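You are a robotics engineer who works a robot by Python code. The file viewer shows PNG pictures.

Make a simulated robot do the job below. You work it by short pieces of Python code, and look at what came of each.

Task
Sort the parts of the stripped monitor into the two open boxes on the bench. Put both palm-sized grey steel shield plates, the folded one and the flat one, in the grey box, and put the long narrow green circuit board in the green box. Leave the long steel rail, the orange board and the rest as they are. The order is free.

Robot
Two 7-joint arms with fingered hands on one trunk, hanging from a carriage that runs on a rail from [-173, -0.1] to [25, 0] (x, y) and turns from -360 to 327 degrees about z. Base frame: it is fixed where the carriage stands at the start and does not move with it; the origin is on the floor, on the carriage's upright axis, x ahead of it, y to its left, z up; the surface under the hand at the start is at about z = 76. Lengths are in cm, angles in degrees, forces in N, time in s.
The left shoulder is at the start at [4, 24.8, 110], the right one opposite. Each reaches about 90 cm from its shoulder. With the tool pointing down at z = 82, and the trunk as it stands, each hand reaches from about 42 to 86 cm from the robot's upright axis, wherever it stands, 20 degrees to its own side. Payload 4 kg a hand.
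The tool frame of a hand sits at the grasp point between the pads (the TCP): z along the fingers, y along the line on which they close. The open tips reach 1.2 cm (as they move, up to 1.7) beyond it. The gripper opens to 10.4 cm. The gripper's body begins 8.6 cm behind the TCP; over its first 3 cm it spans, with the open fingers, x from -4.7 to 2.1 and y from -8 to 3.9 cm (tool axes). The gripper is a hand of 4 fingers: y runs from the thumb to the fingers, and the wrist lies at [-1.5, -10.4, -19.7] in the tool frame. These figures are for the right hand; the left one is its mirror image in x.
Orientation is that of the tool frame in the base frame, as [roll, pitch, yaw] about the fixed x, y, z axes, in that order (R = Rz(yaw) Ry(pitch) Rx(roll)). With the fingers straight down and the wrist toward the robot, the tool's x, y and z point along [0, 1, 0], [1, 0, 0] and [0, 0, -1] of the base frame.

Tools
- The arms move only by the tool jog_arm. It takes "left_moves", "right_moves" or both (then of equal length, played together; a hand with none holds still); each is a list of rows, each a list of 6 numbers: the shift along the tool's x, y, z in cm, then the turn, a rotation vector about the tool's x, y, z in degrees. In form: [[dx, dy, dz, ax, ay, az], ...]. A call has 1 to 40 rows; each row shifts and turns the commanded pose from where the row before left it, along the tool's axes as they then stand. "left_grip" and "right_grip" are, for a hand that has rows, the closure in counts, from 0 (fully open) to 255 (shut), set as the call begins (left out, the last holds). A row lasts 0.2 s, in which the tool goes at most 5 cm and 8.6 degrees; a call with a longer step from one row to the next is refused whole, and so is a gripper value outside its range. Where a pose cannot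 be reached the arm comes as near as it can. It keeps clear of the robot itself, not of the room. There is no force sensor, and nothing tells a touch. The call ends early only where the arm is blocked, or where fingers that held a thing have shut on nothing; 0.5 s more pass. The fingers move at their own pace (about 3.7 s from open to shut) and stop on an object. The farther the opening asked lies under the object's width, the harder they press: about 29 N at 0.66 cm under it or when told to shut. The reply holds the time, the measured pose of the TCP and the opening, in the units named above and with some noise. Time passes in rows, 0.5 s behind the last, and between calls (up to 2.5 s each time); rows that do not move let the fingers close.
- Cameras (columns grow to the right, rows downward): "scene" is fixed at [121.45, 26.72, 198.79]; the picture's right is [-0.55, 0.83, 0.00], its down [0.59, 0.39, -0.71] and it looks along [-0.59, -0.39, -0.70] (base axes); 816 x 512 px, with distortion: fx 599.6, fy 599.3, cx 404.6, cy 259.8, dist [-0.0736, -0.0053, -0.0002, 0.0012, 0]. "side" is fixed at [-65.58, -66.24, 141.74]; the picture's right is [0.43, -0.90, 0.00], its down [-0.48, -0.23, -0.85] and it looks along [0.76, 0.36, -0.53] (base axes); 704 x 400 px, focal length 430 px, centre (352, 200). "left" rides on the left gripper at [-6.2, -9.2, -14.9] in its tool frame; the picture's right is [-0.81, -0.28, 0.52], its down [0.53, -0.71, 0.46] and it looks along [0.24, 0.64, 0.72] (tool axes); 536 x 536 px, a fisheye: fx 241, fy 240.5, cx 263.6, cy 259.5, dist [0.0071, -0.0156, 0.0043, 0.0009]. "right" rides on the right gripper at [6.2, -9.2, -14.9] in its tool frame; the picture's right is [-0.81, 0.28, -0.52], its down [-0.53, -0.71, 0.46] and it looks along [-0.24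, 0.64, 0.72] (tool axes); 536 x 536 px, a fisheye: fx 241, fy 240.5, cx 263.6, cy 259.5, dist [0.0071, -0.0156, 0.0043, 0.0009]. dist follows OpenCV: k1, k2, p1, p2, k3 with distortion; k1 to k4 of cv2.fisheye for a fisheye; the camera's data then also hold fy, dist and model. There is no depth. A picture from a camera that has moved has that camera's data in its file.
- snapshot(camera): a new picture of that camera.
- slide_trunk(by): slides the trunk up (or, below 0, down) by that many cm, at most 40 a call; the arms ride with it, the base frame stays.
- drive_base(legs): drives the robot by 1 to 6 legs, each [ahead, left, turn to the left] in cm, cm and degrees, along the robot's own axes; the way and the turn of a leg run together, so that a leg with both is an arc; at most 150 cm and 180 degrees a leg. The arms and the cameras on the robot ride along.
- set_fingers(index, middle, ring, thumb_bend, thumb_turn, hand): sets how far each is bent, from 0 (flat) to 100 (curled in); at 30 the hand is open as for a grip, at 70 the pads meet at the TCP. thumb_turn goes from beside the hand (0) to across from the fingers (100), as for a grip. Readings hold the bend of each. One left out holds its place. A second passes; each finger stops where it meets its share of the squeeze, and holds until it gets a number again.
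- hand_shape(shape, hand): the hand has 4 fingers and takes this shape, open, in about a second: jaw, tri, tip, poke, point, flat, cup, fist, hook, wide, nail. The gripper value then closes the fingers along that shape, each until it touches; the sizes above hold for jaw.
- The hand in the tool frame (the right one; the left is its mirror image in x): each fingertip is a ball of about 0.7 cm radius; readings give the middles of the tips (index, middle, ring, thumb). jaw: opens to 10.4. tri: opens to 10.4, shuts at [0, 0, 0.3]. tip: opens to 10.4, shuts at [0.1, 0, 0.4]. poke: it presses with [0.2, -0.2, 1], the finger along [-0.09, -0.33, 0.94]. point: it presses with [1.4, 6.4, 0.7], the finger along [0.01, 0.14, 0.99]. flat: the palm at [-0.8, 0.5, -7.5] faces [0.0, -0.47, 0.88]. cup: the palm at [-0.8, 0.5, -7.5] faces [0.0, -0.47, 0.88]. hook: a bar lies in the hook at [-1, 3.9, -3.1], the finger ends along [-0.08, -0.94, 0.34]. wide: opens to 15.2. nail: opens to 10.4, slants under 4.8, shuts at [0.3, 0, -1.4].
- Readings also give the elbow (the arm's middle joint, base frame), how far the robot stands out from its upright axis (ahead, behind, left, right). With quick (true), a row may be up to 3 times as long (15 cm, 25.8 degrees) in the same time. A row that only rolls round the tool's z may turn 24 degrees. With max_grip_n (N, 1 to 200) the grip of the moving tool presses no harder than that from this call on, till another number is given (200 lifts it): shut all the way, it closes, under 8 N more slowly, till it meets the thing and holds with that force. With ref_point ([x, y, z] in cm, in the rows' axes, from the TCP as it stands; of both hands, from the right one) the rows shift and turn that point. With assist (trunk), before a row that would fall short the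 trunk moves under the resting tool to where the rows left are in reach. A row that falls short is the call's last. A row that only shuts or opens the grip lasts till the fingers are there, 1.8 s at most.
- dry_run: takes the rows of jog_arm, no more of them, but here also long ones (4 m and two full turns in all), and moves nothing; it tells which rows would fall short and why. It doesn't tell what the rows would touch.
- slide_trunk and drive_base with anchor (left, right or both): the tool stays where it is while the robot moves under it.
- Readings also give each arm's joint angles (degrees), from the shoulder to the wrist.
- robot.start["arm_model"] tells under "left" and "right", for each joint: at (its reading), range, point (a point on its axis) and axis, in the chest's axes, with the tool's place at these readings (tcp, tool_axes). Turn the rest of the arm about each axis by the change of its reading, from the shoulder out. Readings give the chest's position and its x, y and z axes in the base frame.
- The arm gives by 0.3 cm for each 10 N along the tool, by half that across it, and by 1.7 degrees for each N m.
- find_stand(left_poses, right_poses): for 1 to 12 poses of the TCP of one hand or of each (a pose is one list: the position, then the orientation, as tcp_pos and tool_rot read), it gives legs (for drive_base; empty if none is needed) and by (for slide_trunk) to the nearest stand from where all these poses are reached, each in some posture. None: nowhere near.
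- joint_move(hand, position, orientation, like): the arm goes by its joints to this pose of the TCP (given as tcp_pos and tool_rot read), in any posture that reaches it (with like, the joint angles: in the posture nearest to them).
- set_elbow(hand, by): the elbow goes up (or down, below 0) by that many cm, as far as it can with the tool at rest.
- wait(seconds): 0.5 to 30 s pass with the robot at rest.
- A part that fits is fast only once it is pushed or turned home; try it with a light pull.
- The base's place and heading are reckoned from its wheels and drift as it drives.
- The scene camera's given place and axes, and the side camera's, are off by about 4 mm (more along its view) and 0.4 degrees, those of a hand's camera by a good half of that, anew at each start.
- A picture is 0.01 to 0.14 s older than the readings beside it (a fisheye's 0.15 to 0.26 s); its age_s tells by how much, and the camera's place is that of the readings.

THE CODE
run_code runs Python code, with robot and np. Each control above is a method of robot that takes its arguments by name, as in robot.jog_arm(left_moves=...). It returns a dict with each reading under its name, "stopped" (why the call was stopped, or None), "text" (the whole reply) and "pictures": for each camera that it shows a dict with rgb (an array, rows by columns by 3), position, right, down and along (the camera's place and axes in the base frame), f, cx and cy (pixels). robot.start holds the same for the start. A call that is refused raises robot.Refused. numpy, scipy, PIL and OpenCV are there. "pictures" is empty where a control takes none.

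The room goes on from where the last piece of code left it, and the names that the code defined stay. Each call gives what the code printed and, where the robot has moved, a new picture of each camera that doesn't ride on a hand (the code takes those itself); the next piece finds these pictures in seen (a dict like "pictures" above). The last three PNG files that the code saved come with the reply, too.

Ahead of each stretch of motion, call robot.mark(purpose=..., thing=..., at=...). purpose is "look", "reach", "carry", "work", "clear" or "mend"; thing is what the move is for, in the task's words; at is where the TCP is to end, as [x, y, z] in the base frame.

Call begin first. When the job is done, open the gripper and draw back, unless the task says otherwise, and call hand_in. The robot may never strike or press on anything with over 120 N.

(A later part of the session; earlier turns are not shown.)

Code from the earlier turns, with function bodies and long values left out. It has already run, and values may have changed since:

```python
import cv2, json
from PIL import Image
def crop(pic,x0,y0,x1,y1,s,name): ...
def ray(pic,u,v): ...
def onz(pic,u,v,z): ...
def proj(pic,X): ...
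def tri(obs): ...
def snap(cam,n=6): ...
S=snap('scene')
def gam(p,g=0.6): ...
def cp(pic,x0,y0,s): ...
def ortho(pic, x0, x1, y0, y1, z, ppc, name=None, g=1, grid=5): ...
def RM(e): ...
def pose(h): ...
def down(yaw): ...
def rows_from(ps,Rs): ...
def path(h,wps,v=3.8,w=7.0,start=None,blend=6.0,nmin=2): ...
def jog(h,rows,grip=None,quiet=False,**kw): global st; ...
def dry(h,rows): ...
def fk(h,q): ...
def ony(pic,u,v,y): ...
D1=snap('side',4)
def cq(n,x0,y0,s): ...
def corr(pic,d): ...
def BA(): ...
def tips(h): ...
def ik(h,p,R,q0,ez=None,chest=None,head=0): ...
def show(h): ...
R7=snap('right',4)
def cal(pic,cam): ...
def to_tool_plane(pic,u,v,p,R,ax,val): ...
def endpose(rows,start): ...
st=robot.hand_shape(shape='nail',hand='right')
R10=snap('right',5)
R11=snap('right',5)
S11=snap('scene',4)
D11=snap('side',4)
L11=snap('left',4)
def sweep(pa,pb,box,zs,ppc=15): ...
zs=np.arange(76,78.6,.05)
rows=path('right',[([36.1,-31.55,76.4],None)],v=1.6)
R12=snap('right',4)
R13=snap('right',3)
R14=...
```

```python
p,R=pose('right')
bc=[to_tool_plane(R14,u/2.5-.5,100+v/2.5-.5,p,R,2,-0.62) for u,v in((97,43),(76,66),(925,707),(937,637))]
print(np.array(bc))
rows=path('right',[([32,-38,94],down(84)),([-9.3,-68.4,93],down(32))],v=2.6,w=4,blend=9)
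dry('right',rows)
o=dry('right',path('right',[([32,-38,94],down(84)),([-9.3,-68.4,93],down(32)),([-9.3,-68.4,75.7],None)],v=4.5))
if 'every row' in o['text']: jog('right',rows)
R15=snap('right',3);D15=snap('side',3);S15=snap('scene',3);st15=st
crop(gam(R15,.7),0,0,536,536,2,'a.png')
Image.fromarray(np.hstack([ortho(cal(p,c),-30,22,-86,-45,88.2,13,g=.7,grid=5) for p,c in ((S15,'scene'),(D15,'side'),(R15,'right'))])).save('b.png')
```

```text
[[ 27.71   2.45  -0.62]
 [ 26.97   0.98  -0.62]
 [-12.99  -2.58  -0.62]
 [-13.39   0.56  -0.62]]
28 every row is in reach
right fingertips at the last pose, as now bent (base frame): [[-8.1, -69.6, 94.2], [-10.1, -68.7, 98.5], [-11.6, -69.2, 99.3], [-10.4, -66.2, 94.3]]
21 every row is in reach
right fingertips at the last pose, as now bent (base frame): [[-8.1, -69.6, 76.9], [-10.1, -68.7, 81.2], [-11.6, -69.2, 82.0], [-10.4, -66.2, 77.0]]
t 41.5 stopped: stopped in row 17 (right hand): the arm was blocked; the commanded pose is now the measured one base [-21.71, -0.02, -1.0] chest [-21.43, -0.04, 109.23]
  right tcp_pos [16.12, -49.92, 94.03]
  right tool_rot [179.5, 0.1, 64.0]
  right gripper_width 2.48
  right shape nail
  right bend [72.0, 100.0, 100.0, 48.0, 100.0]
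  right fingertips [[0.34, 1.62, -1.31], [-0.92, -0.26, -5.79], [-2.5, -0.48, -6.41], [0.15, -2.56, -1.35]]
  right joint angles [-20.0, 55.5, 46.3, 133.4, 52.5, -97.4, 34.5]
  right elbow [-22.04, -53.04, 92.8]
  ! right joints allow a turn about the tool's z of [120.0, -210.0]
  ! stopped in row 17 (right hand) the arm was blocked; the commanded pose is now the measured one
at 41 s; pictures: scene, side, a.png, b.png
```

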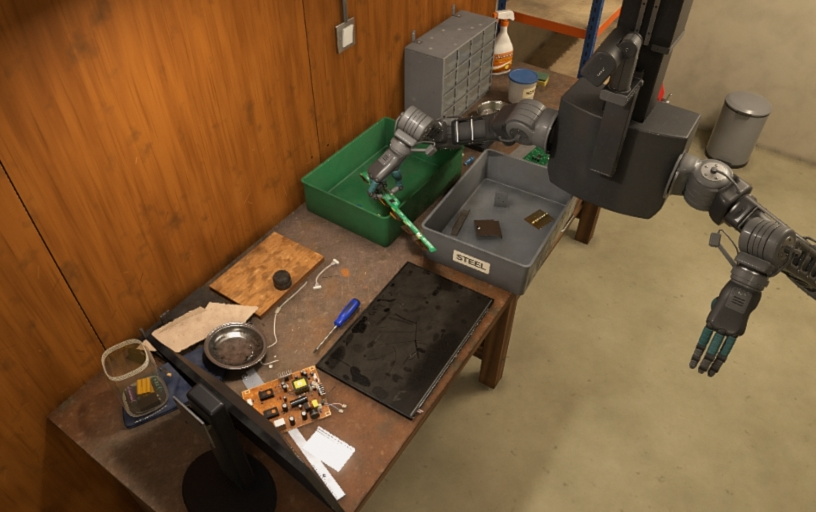

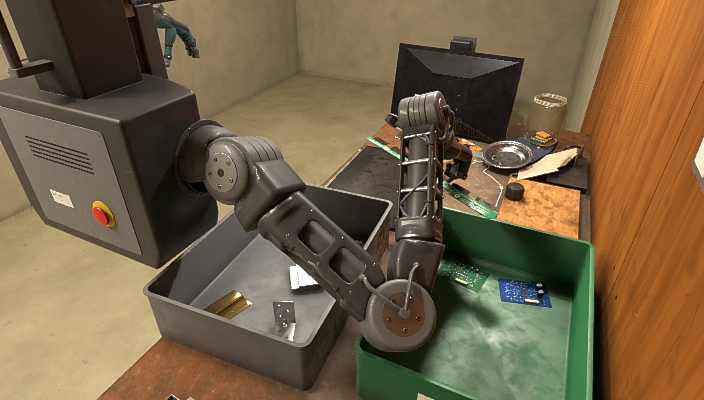

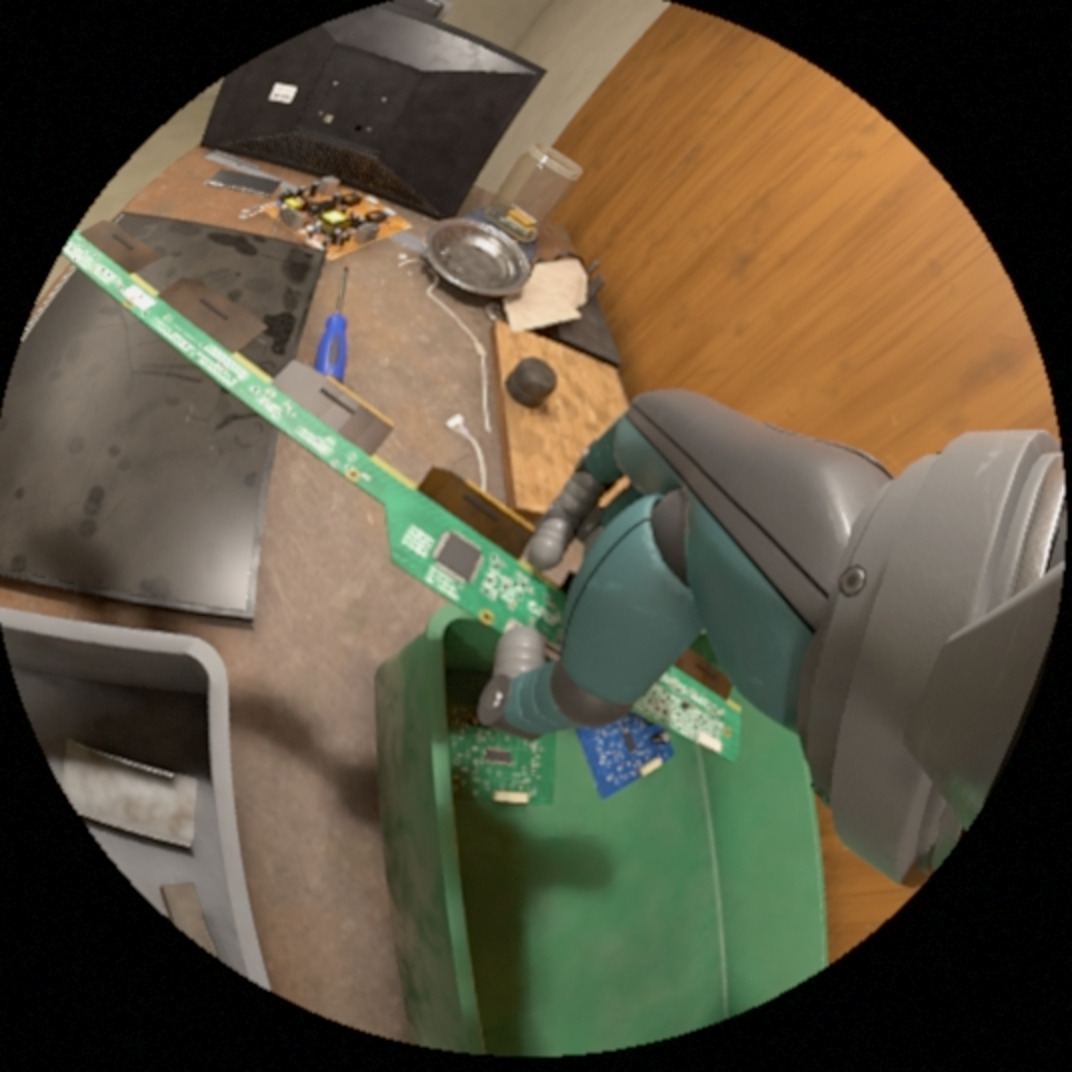

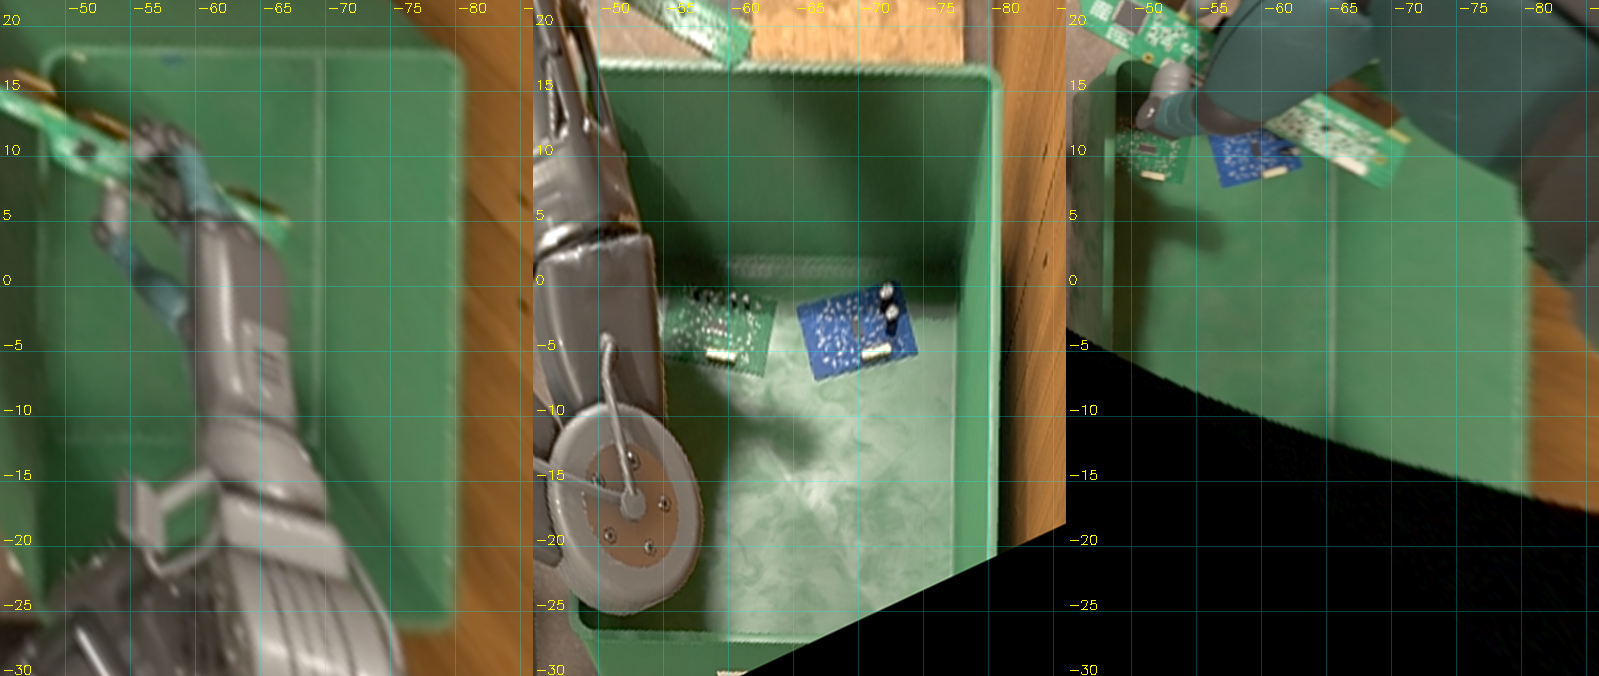

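```python
robot.mark(purpose='mend',thing='long narrow green circuit board',at=[16.1,-49.9,114])
st=robot.slide_trunk(by=20);show('right')
R16=snap('right',3);D16=snap('side',4);S16=snap('scene',4)
crop(gam(R16,.7),0,0,536,536,2,'a.png')
Image.fromarray(np.hstack([ortho(cal(p,c),-30,22,-86,-45,88.2,13,g=.7,grid=5) for p,c in ((S16,'scene'),(D16,'side'),(D1,'side'))])).save('b.png')
o=dry('right',path('right',[([-9.8,-67.6,95],down(29)),([-9.8,-67.6,75.7],None)],v=3))
```

```text
t 44.6 stopped: None base [-21.71, -0.02, -1.0] chest [-21.56, -0.09, 129.28]
  right tcp_pos [16.09, -49.85, 113.85]
  right tool_rot [179.4, 0.1, 64.1]
  right gripper_width 2.48
  right shape nail
  right bend [72.0, 100.0, 100.0, 47.0, 100.0]
  right fingertips [[0.34, 1.62, -1.31], [-0.92, -0.26, -5.79], [-2.5, -0.48, -6.41], [0.15, -2.56, -1.35]]
  right joint angles [-20.4, 55.5, 46.3, 133.5, 52.4, -97.1, 34.6]
  right elbow [-22.22, -52.64, 113.19]
21 every row is in reach
right fingertips at the last pose, as now bent (base frame): [[-8.9, -68.8, 77.2], [-10.8, -67.8, 81.6], [-12.4, -68.3, 82.3], [-11.1, -65.2, 77.3]]
at 45 s; pictures: scene, side, a.png, b.png
```

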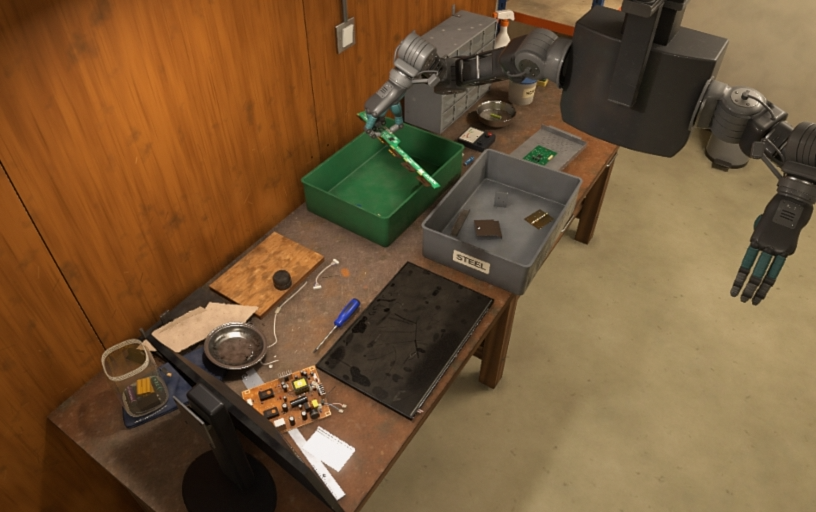

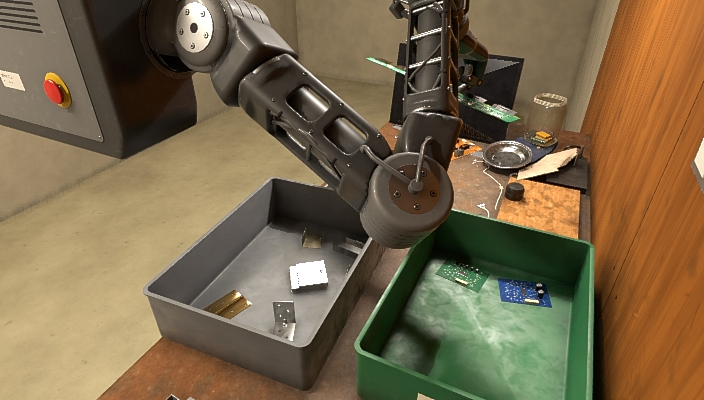

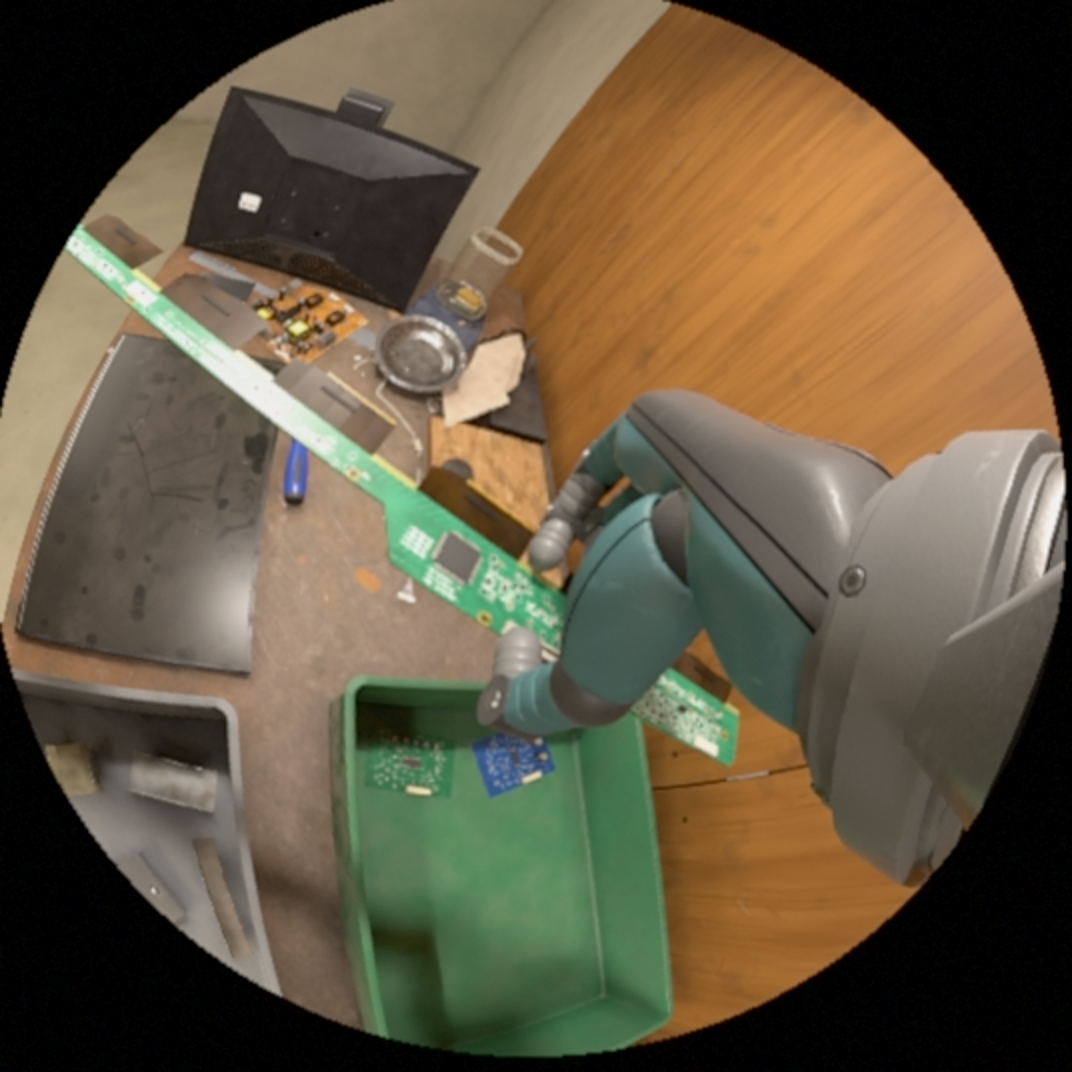

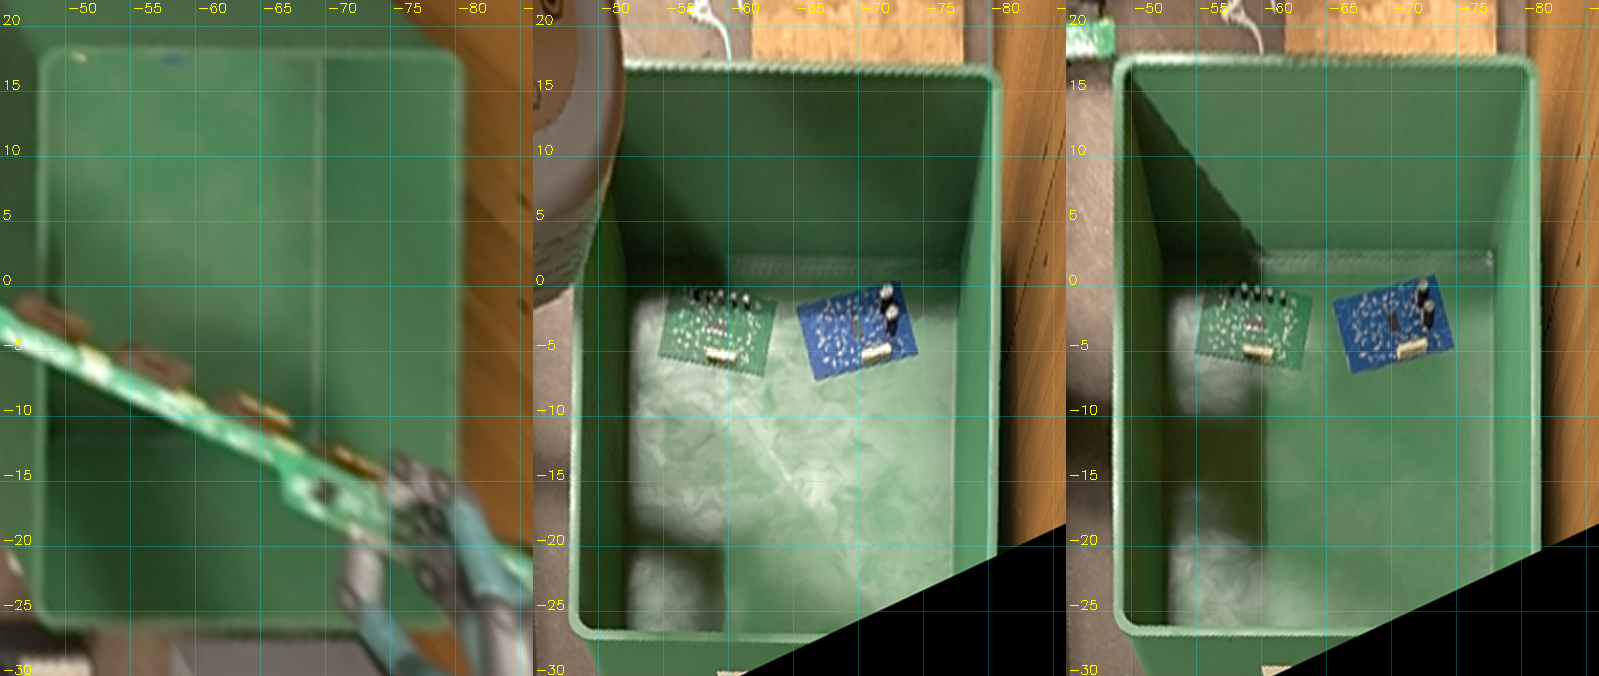

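```python
robot.mark(purpose='carry',thing='long narrow green circuit board',at=[-10.4,-68,76.3])
rows=path('right',[([-10.4,-68,91],down(35))],v=2.7,w=4)
o=dry('right',rows)
if 'every row' in o['text']: jog('right',rows)
R17=snap('right',3);D17=snap('side',3);S17=snap('scene',3)
crop(gam(R17,.7),0,0,536,536,2,'a.png')
Image.fromarray(np.hstack([ortho(cal(R17,'right'),-30,22,-86,-45,z,15,g=.7,grid=5) for z in (88.2,st['right_tcp_pos'][2]+.62)])).save('b.png')
p,R=pose('right');print(p+R.apply(bc))
```

```text
17 every row is in reach
right fingertips at the last pose, as now bent (base frame): [[-9.4, -69.1, 92.4], [-11.4, -68.3, 96.8], [-12.9, -69.0, 97.5], [-11.9, -65.7, 92.5]]
t 48.5 stopped: None base [-21.71, -0.02, -1.0] chest [-21.56, -0.08, 129.3]
  right tcp_pos [-10.68, -68.05, 91.02]
  right tool_rot [-179.8, -0.1, 34.7]
  right gripper_width 2.47
  right shape nail
  right bend [72.0, 100.0, 100.0, 47.0, 100.0]
  right fingertips [[0.34, 1.62, -1.31], [-0.92, -0.26, -5.79], [-2.5, -0.48, -6.41], [0.15, -2.56, -1.35]]
  right joint angles [-42.6, 8.9, 68.2, 118.4, 39.8, -65.9, 6.1]
  right elbow [-38.67, -32.33, 105.13]
  ! right joints allow a turn about the tool's z of [240.0, -200.0]
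[[ 13.5  -54.29  91.68]
 [ 12.05 -53.5   91.68]
 [-22.82 -73.33  91.63]
 [-21.36 -76.14  91.61]]
at 48 s; pictures: scene, side, a.png, b.png
```

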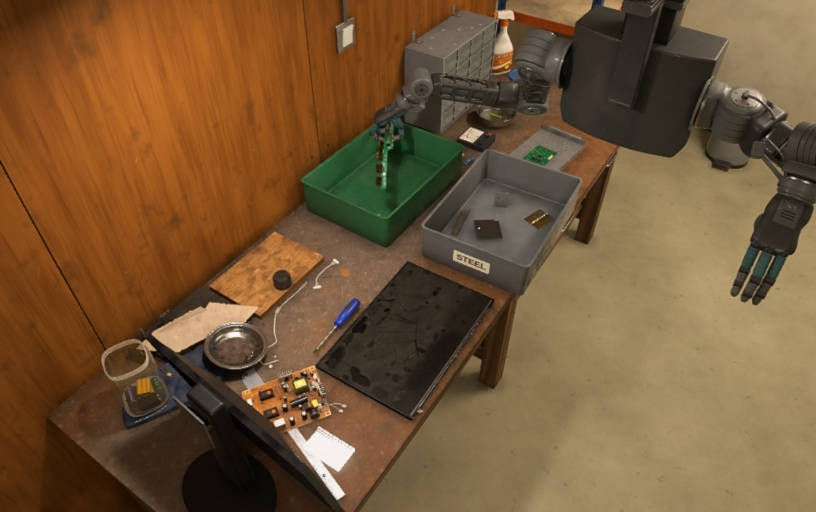

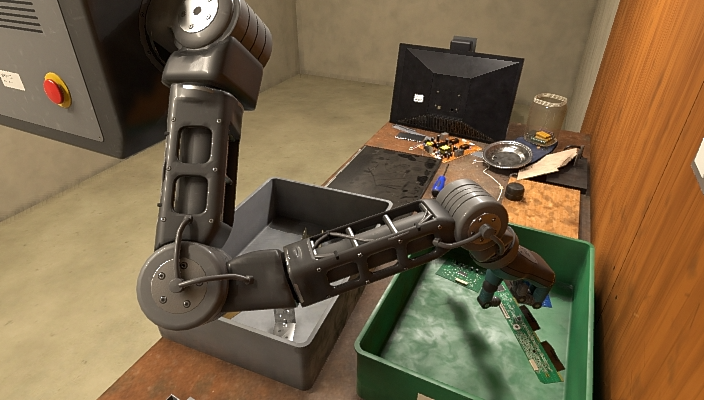

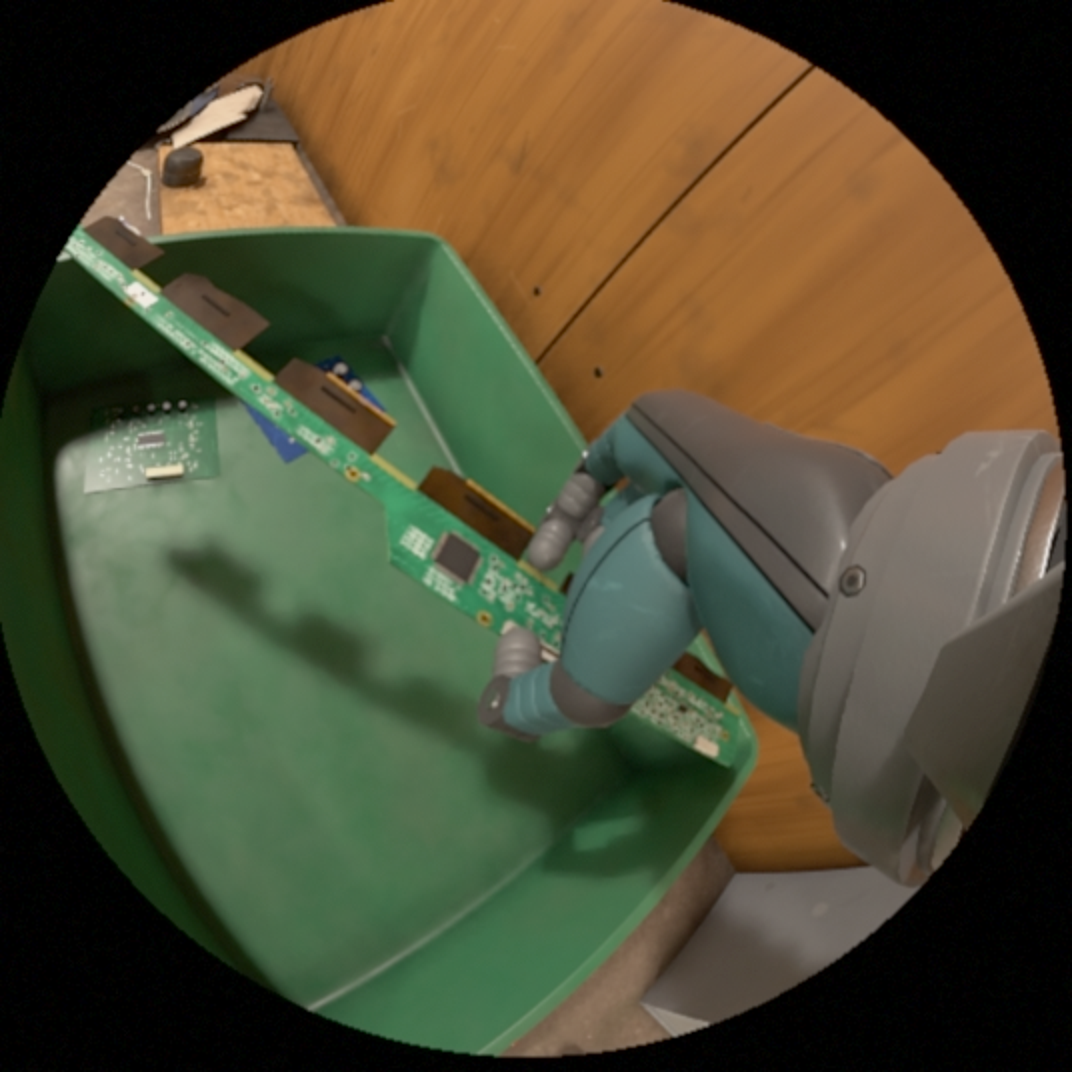

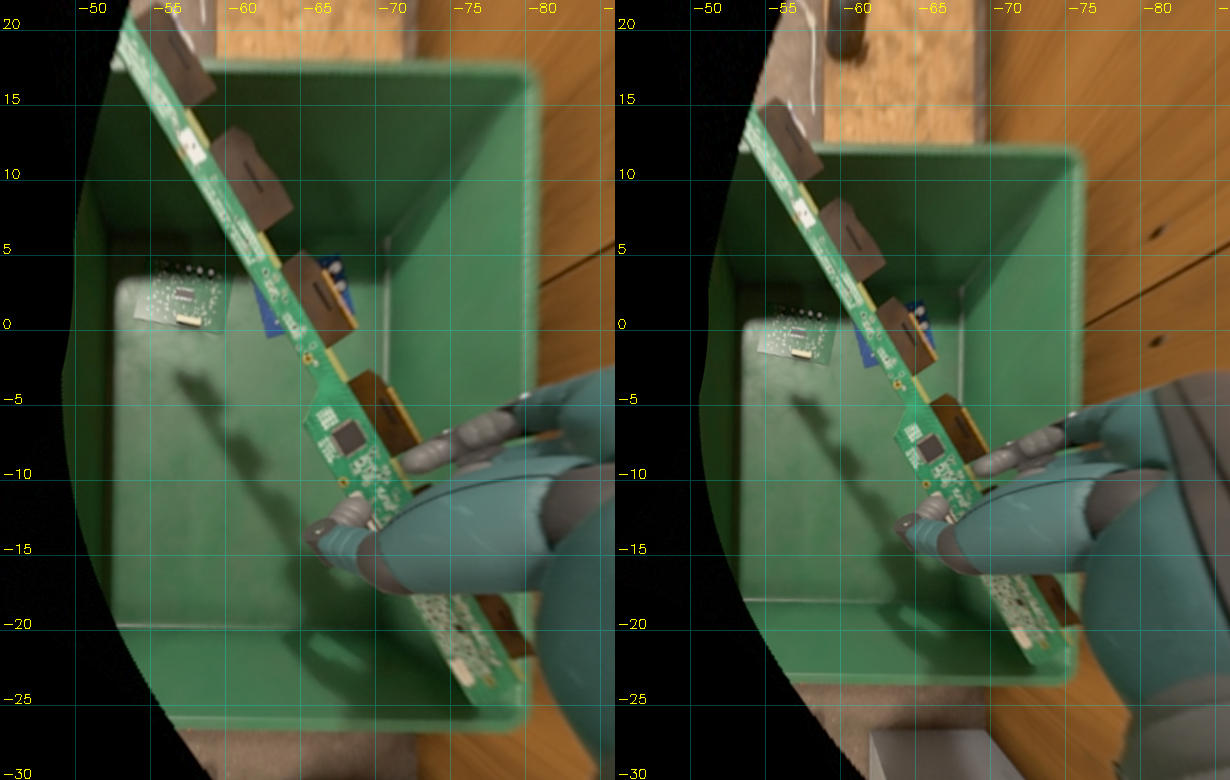

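```python
rows=path('right',[([-10.9,-68.1,76.25],down(35.5))],v=2.2)
o=dry('right',rows)
if 'every row' in o['text']: jog('right',rows)
R18=snap('right',3);crop(gam(R18,.7),0,0,536,536,2,'a.png')
if st['stopped'] is None and st['right_tcp_pos'][2]<76.7:
    robot.mark(purpose='clear',thing='long narrow green circuit board',at=[-10.9,-68.1,76.25])
    jog('right',[[0]*6],grip=142)
    R19=snap('right',3);crop(gam(R19,.7),0,0,536,536,2,'b.png')
```

```text
9 every row is in reach
right fingertips at the last pose, as now bent (base frame): [[-9.6, -69.1, 77.6], [-11.6, -68.3, 82.0], [-13.1, -69.0, 82.7], [-12.2, -65.8, 77.7]]
t 50.9 stopped: None base [-21.71, -0.02, -1.0] chest [-21.57, -0.08, 129.3]
  right tcp_pos [-10.7, -67.85, 76.27]
  right tool_rot [-180.0, 0.0, 35.8]
  right gripper_width 2.47
  right shape nail
  right bend [72.0, 100.0, 100.0, 47.0, 100.0]
  right fingertips [[0.34, 1.62, -1.31], [-0.92, -0.26, -5.79], [-2.5, -0.48, -6.41], [0.15, -2.56, -1.35]]
  right joint angles [-36.7, 5.8, 58.1, 99.1, 35.6, -46.2, -3.0]
  right elbow [-36.24, -30.59, 102.98]
  ! right joints allow a turn about the tool's z of [220.0, -180.0]
t 52.2 stopped: None base [-21.71, -0.02, -1.0] chest [-21.57, -0.08, 129.3]
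  right tcp_pos [-10.73, -67.84, 76.3]
  right tool_rot [-180.0, 0.0, 35.8]
  right gripper_width 4.62
  right shape nail
  right bend [61.0, 93.0, 95.0, 39.0, 100.0]
  right fingertips [[0.13, 2.98, -1.41], [-0.86, -0.32, -4.78], [-2.45, -0.69, -5.65], [0.09, -3.05, -1.44]]
  right joint angles [-36.8, 5.8, 58.1, 99.2, 35.7, -46.2, -3.0]
  right elbow [-36.24, -30.59, 102.98]
  ! right joints allow a turn about the tool's z of [220.0, -180.0]
at 52 s; pictures: scene, side, a.png, b.png
```

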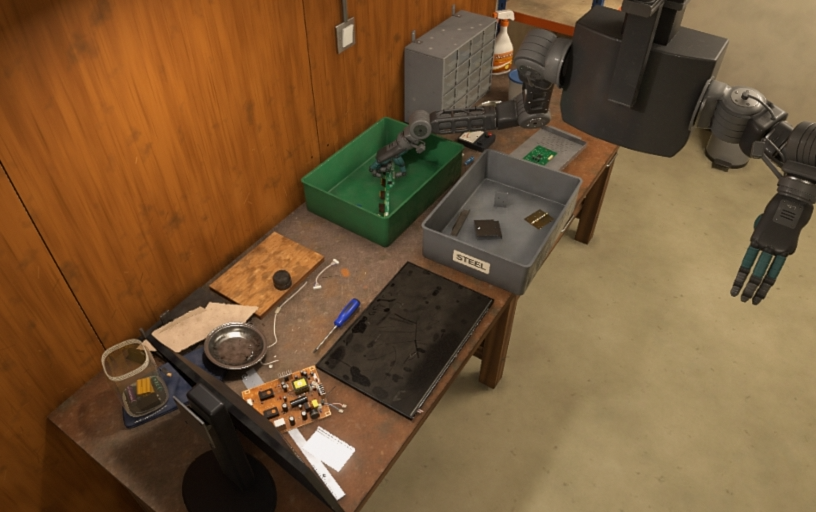

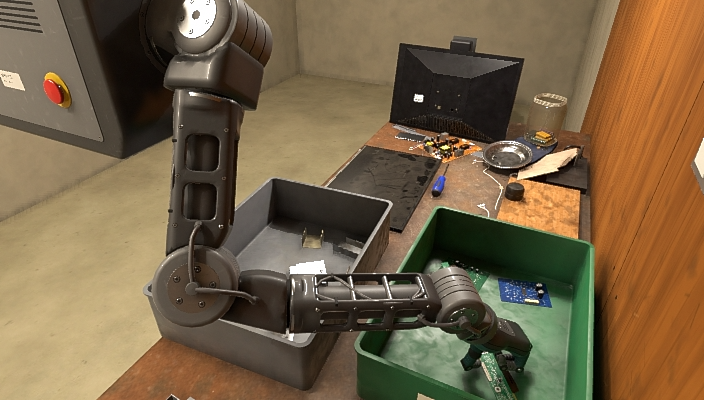

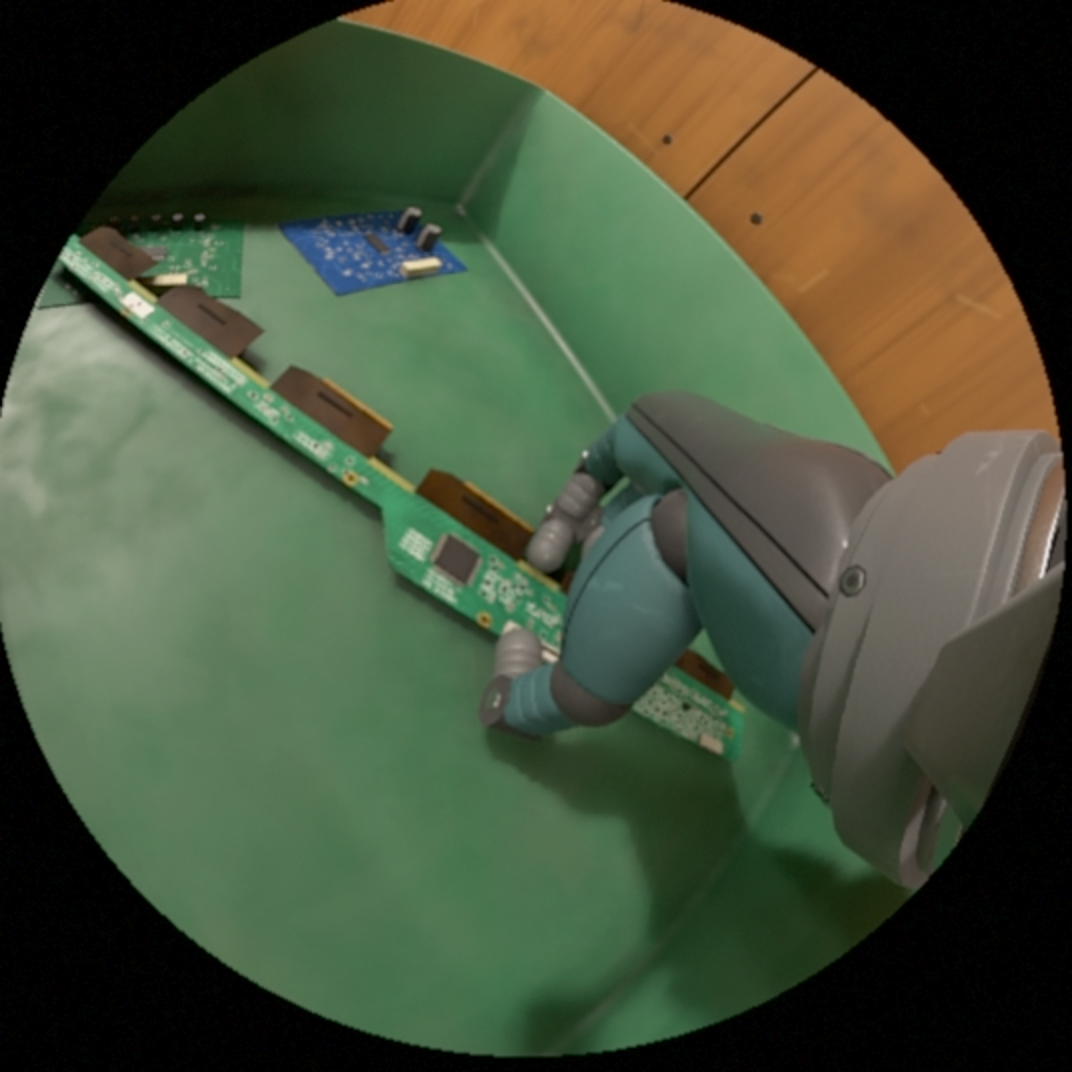

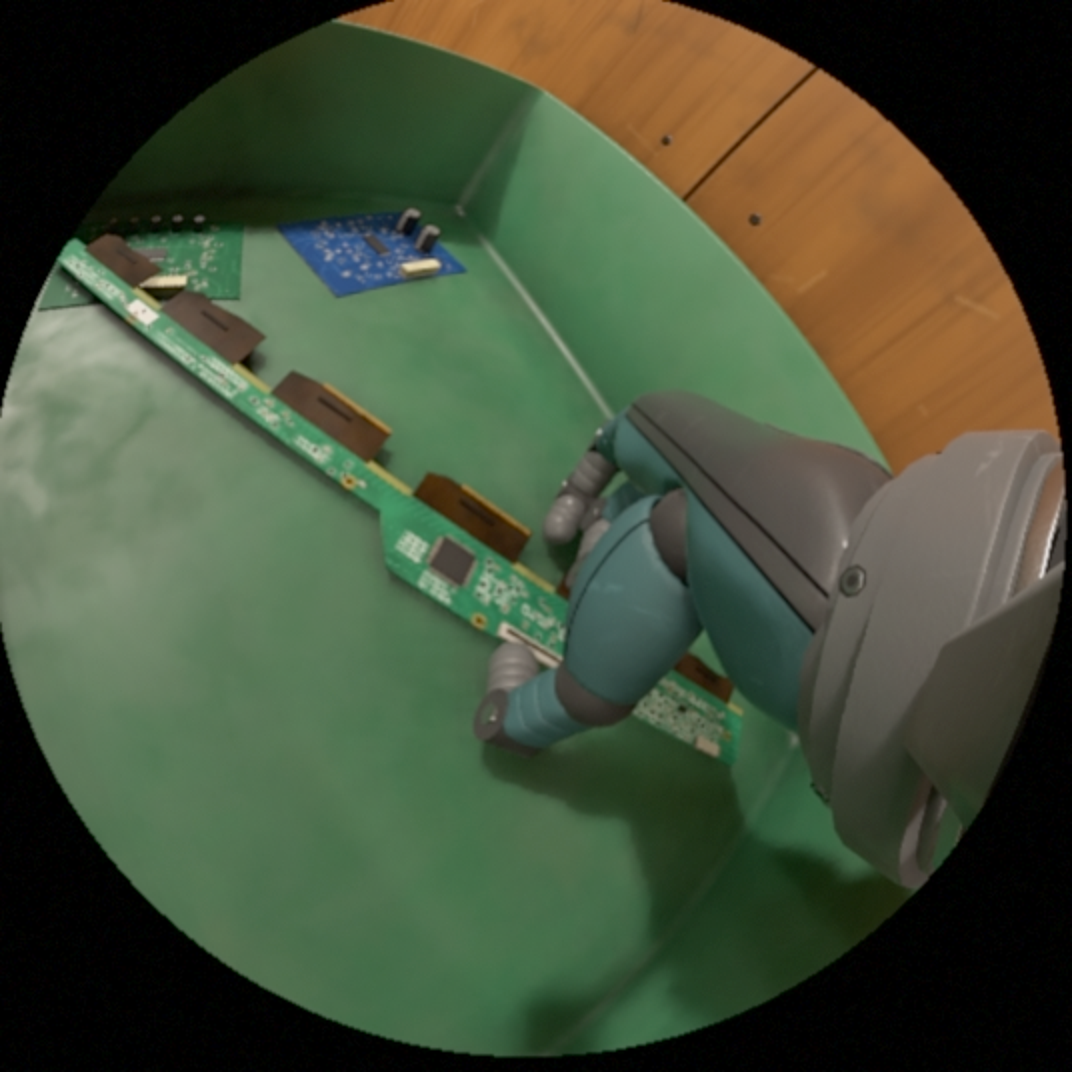

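```python
p,R=pose('right')
robot.mark(purpose='clear',thing='long narrow green circuit board',at=[36,-23.2,93])
rows=path('right',[(p+[0,0,19],None),([36,-23.2,93],down(90))],v=4,blend=7)
o=dry('right',rows)
if 'every row' in o['text']:
    jog('right',rows)
    for bx in (28,32,36):
        dry('right',path('right',[([77.4-bx,-23.2,81],down(90)),([77.4-bx,-23.2,75],None)]))
crop(gam(snap('side',3),.7),350,190,610,400,4,'a.png')
```

```text
23 every row is in reach
right fingertips at the last pose, as now bent (base frame): [[39.1, -23.4, 94.3], [35.8, -24.3, 97.7], [35.4, -25.9, 98.5], [33.0, -23.3, 94.3]]
t 57.1 stopped: None base [-21.71, -0.02, -1.0] chest [-21.57, -0.08, 129.3]
  right tcp_pos [36.08, -23.19, 92.99]
  right tool_rot [-179.9, 0.0, 89.8]
  right gripper_width 4.61
  right shape nail
  right bend [60.0, 93.0, 95.0, 39.0, 100.0]
  right fingertips [[0.13, 2.98, -1.41], [-0.89, -0.24, -4.62], [-2.45, -0.69, -5.65], [0.11, -3.13, -1.42]]
  right joint angles [16.8, 15.8, -13.3, 103.7, 10.4, -80.0, 15.7]
  right elbow [-6.12, -33.31, 100.29]
  ! right joints allow a turn about the tool's z of [110.0, -190.0]
9 every row is in reach
right fingertips at the last pose, as now bent (base frame): [[52.5, -23.4, 76.4], [49.1, -24.4, 79.7], [48.8, -26.0, 80.6], [46.4, -23.4, 76.5]]
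8 every row is in reach
right fingertips at the last pose, as now bent (base frame): [[48.4, -23.4, 76.3], [45.1, -24.4, 79.6], [44.7, -26.0, 80.5], [42.3, -23.4, 76.4]]
8 every row is in reach
right fingertips at the last pose, as now bent (base frame): [[44.4, -23.4, 76.4], [41.1, -24.4, 79.7], [40.7, -26.0, 80.6], [38.3, -23.4, 76.5]]
at 57 s; pictures: scene, side, a.png
```

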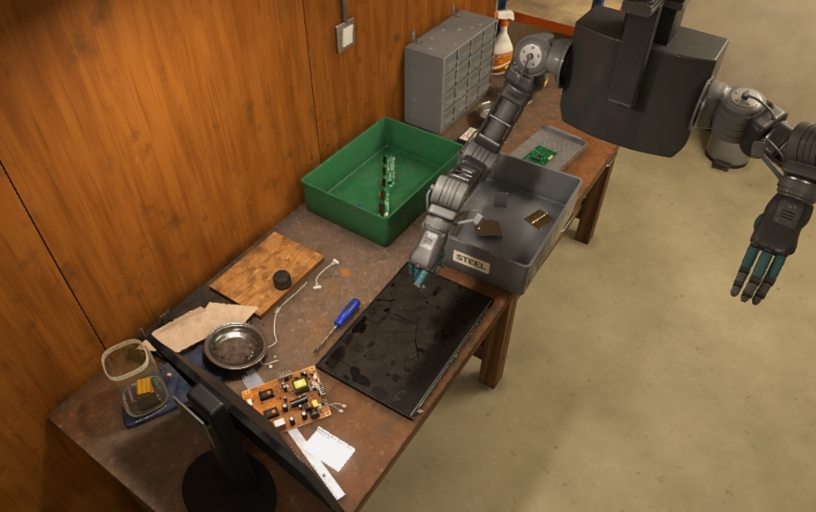

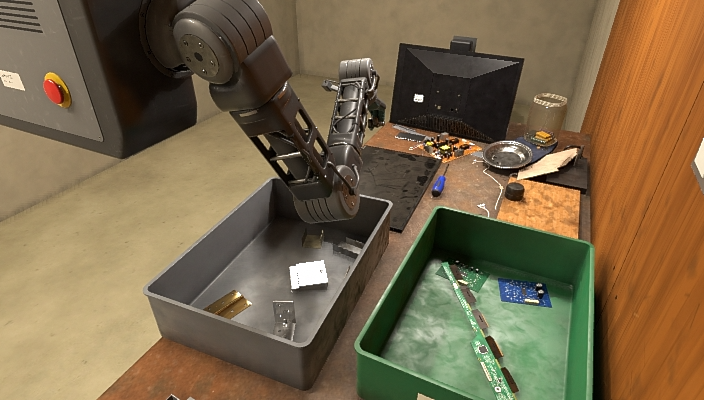

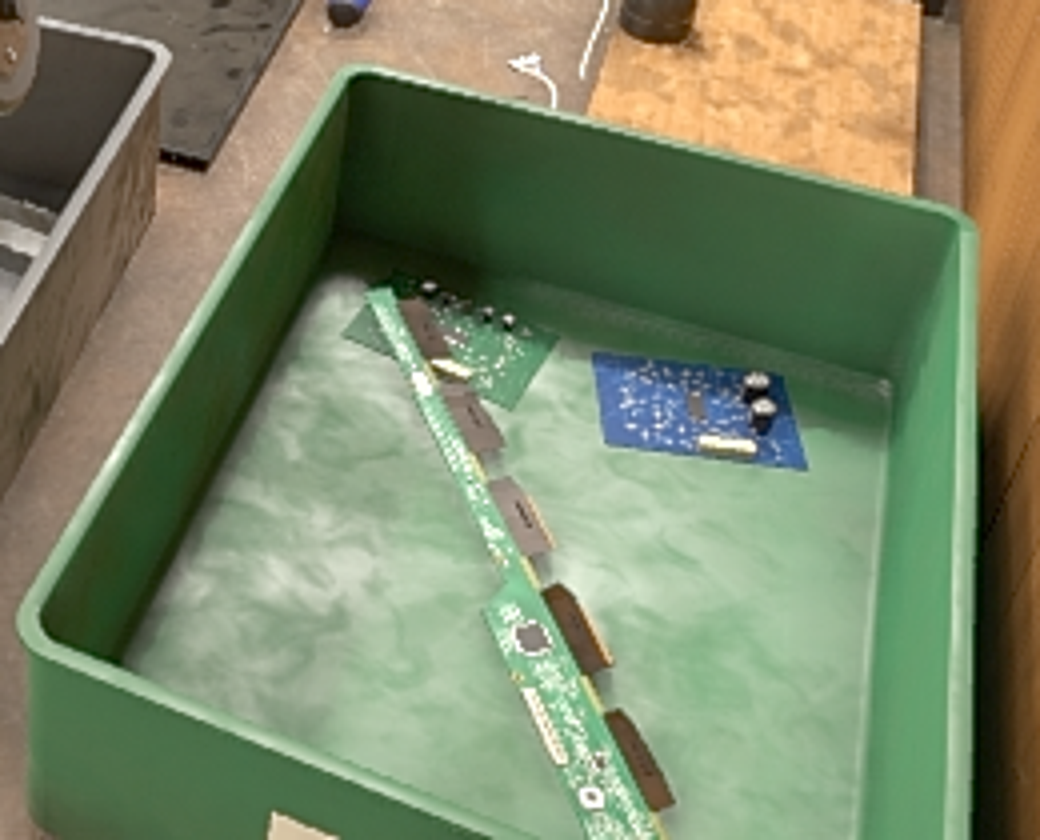

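```python
robot.mark(purpose='reach',thing='flat steel shield plate',at=[77.4,-23.2,76])
st=robot.drive_base(legs=[[32,0,0]]);show('right')
R20=snap('right',4);st20=st
rows=path('right',[([77.2,-23.2,80.5],down(90))],v=2.8)
o=dry('right',rows)
if 'every row' in o['text']: jog('right',rows,grip=87);print(tips('right'))
R21=snap('right',5);st21=st;S21=snap('scene',4);D21=snap('side',4)
crop(gam(R21,.7),150,200,350,410,5,'a.png')
Image.fromarray(np.hstack([ortho(cal(p,'right'),71,88,-31,-13,76.35,40,g=.8,grid=1) for p in (R20,R21)])).save('b.png')
crop(gam(S21,.7),270,385,380,505,8,'c.png')
```

```text
t 59.5 stopped: None base [10.6, 0.26, -1.1] chest [10.83, 0.01, 129.34]
  right tcp_pos [68.19, -23.26, 92.97]
  right tool_rot [180.0, -0.1, 89.6]
  right gripper_width 4.61
  right shape nail
  right bend [60.0, 93.0, 95.0, 39.0, 100.0]
  right fingertips [[0.13, 2.98, -1.41], [-0.89, -0.24, -4.62], [-2.45, -0.69, -5.65], [0.11, -3.13, -1.42]]
  right joint angles [16.6, 15.8, -13.2, 103.8, 10.5, -80.0, 15.7]
  right elbow [25.78, -33.47, 100.02]
8 every row is in reach
right fingertips at the last pose, as now bent (base frame): [[80.3, -23.2, 81.9], [77.0, -24.2, 85.2], [76.6, -25.8, 86.1], [74.2, -23.2, 82.0]]
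t 61.7 stopped: None base [10.65, 0.26, -1.1] chest [10.88, 0.01, 129.31]
  right tcp_pos [77.27, -23.36, 80.55]
  right tool_rot [-179.8, 0.0, 90.1]
  right gripper_width 6.92
  right shape nail
  right bend [44.0, 93.0, 95.0, 42.0, 100.0]
  right fingertips [[0.01, 4.08, 0.1], [-0.89, -0.24, -4.62], [-2.45, -0.69, -5.65], [-0.13, -4.19, 0.11]]
  right joint angles [29.3, 12.1, -20.5, 65.7, 11.5, -54.6, 14.3]
  right elbow [32.33, -30.81, 102.72]
  ! right joints allow a turn about the tool's z of [80.0, -60.0]
[[ 81.35 -23.34  80.44]
 [ 77.05 -24.25  85.17]
 [ 76.6  -25.81  86.2 ]
 [ 73.08 -23.5   80.45]]
at 62 s; pictures: scene, side, a.png, b.png, c.png
```

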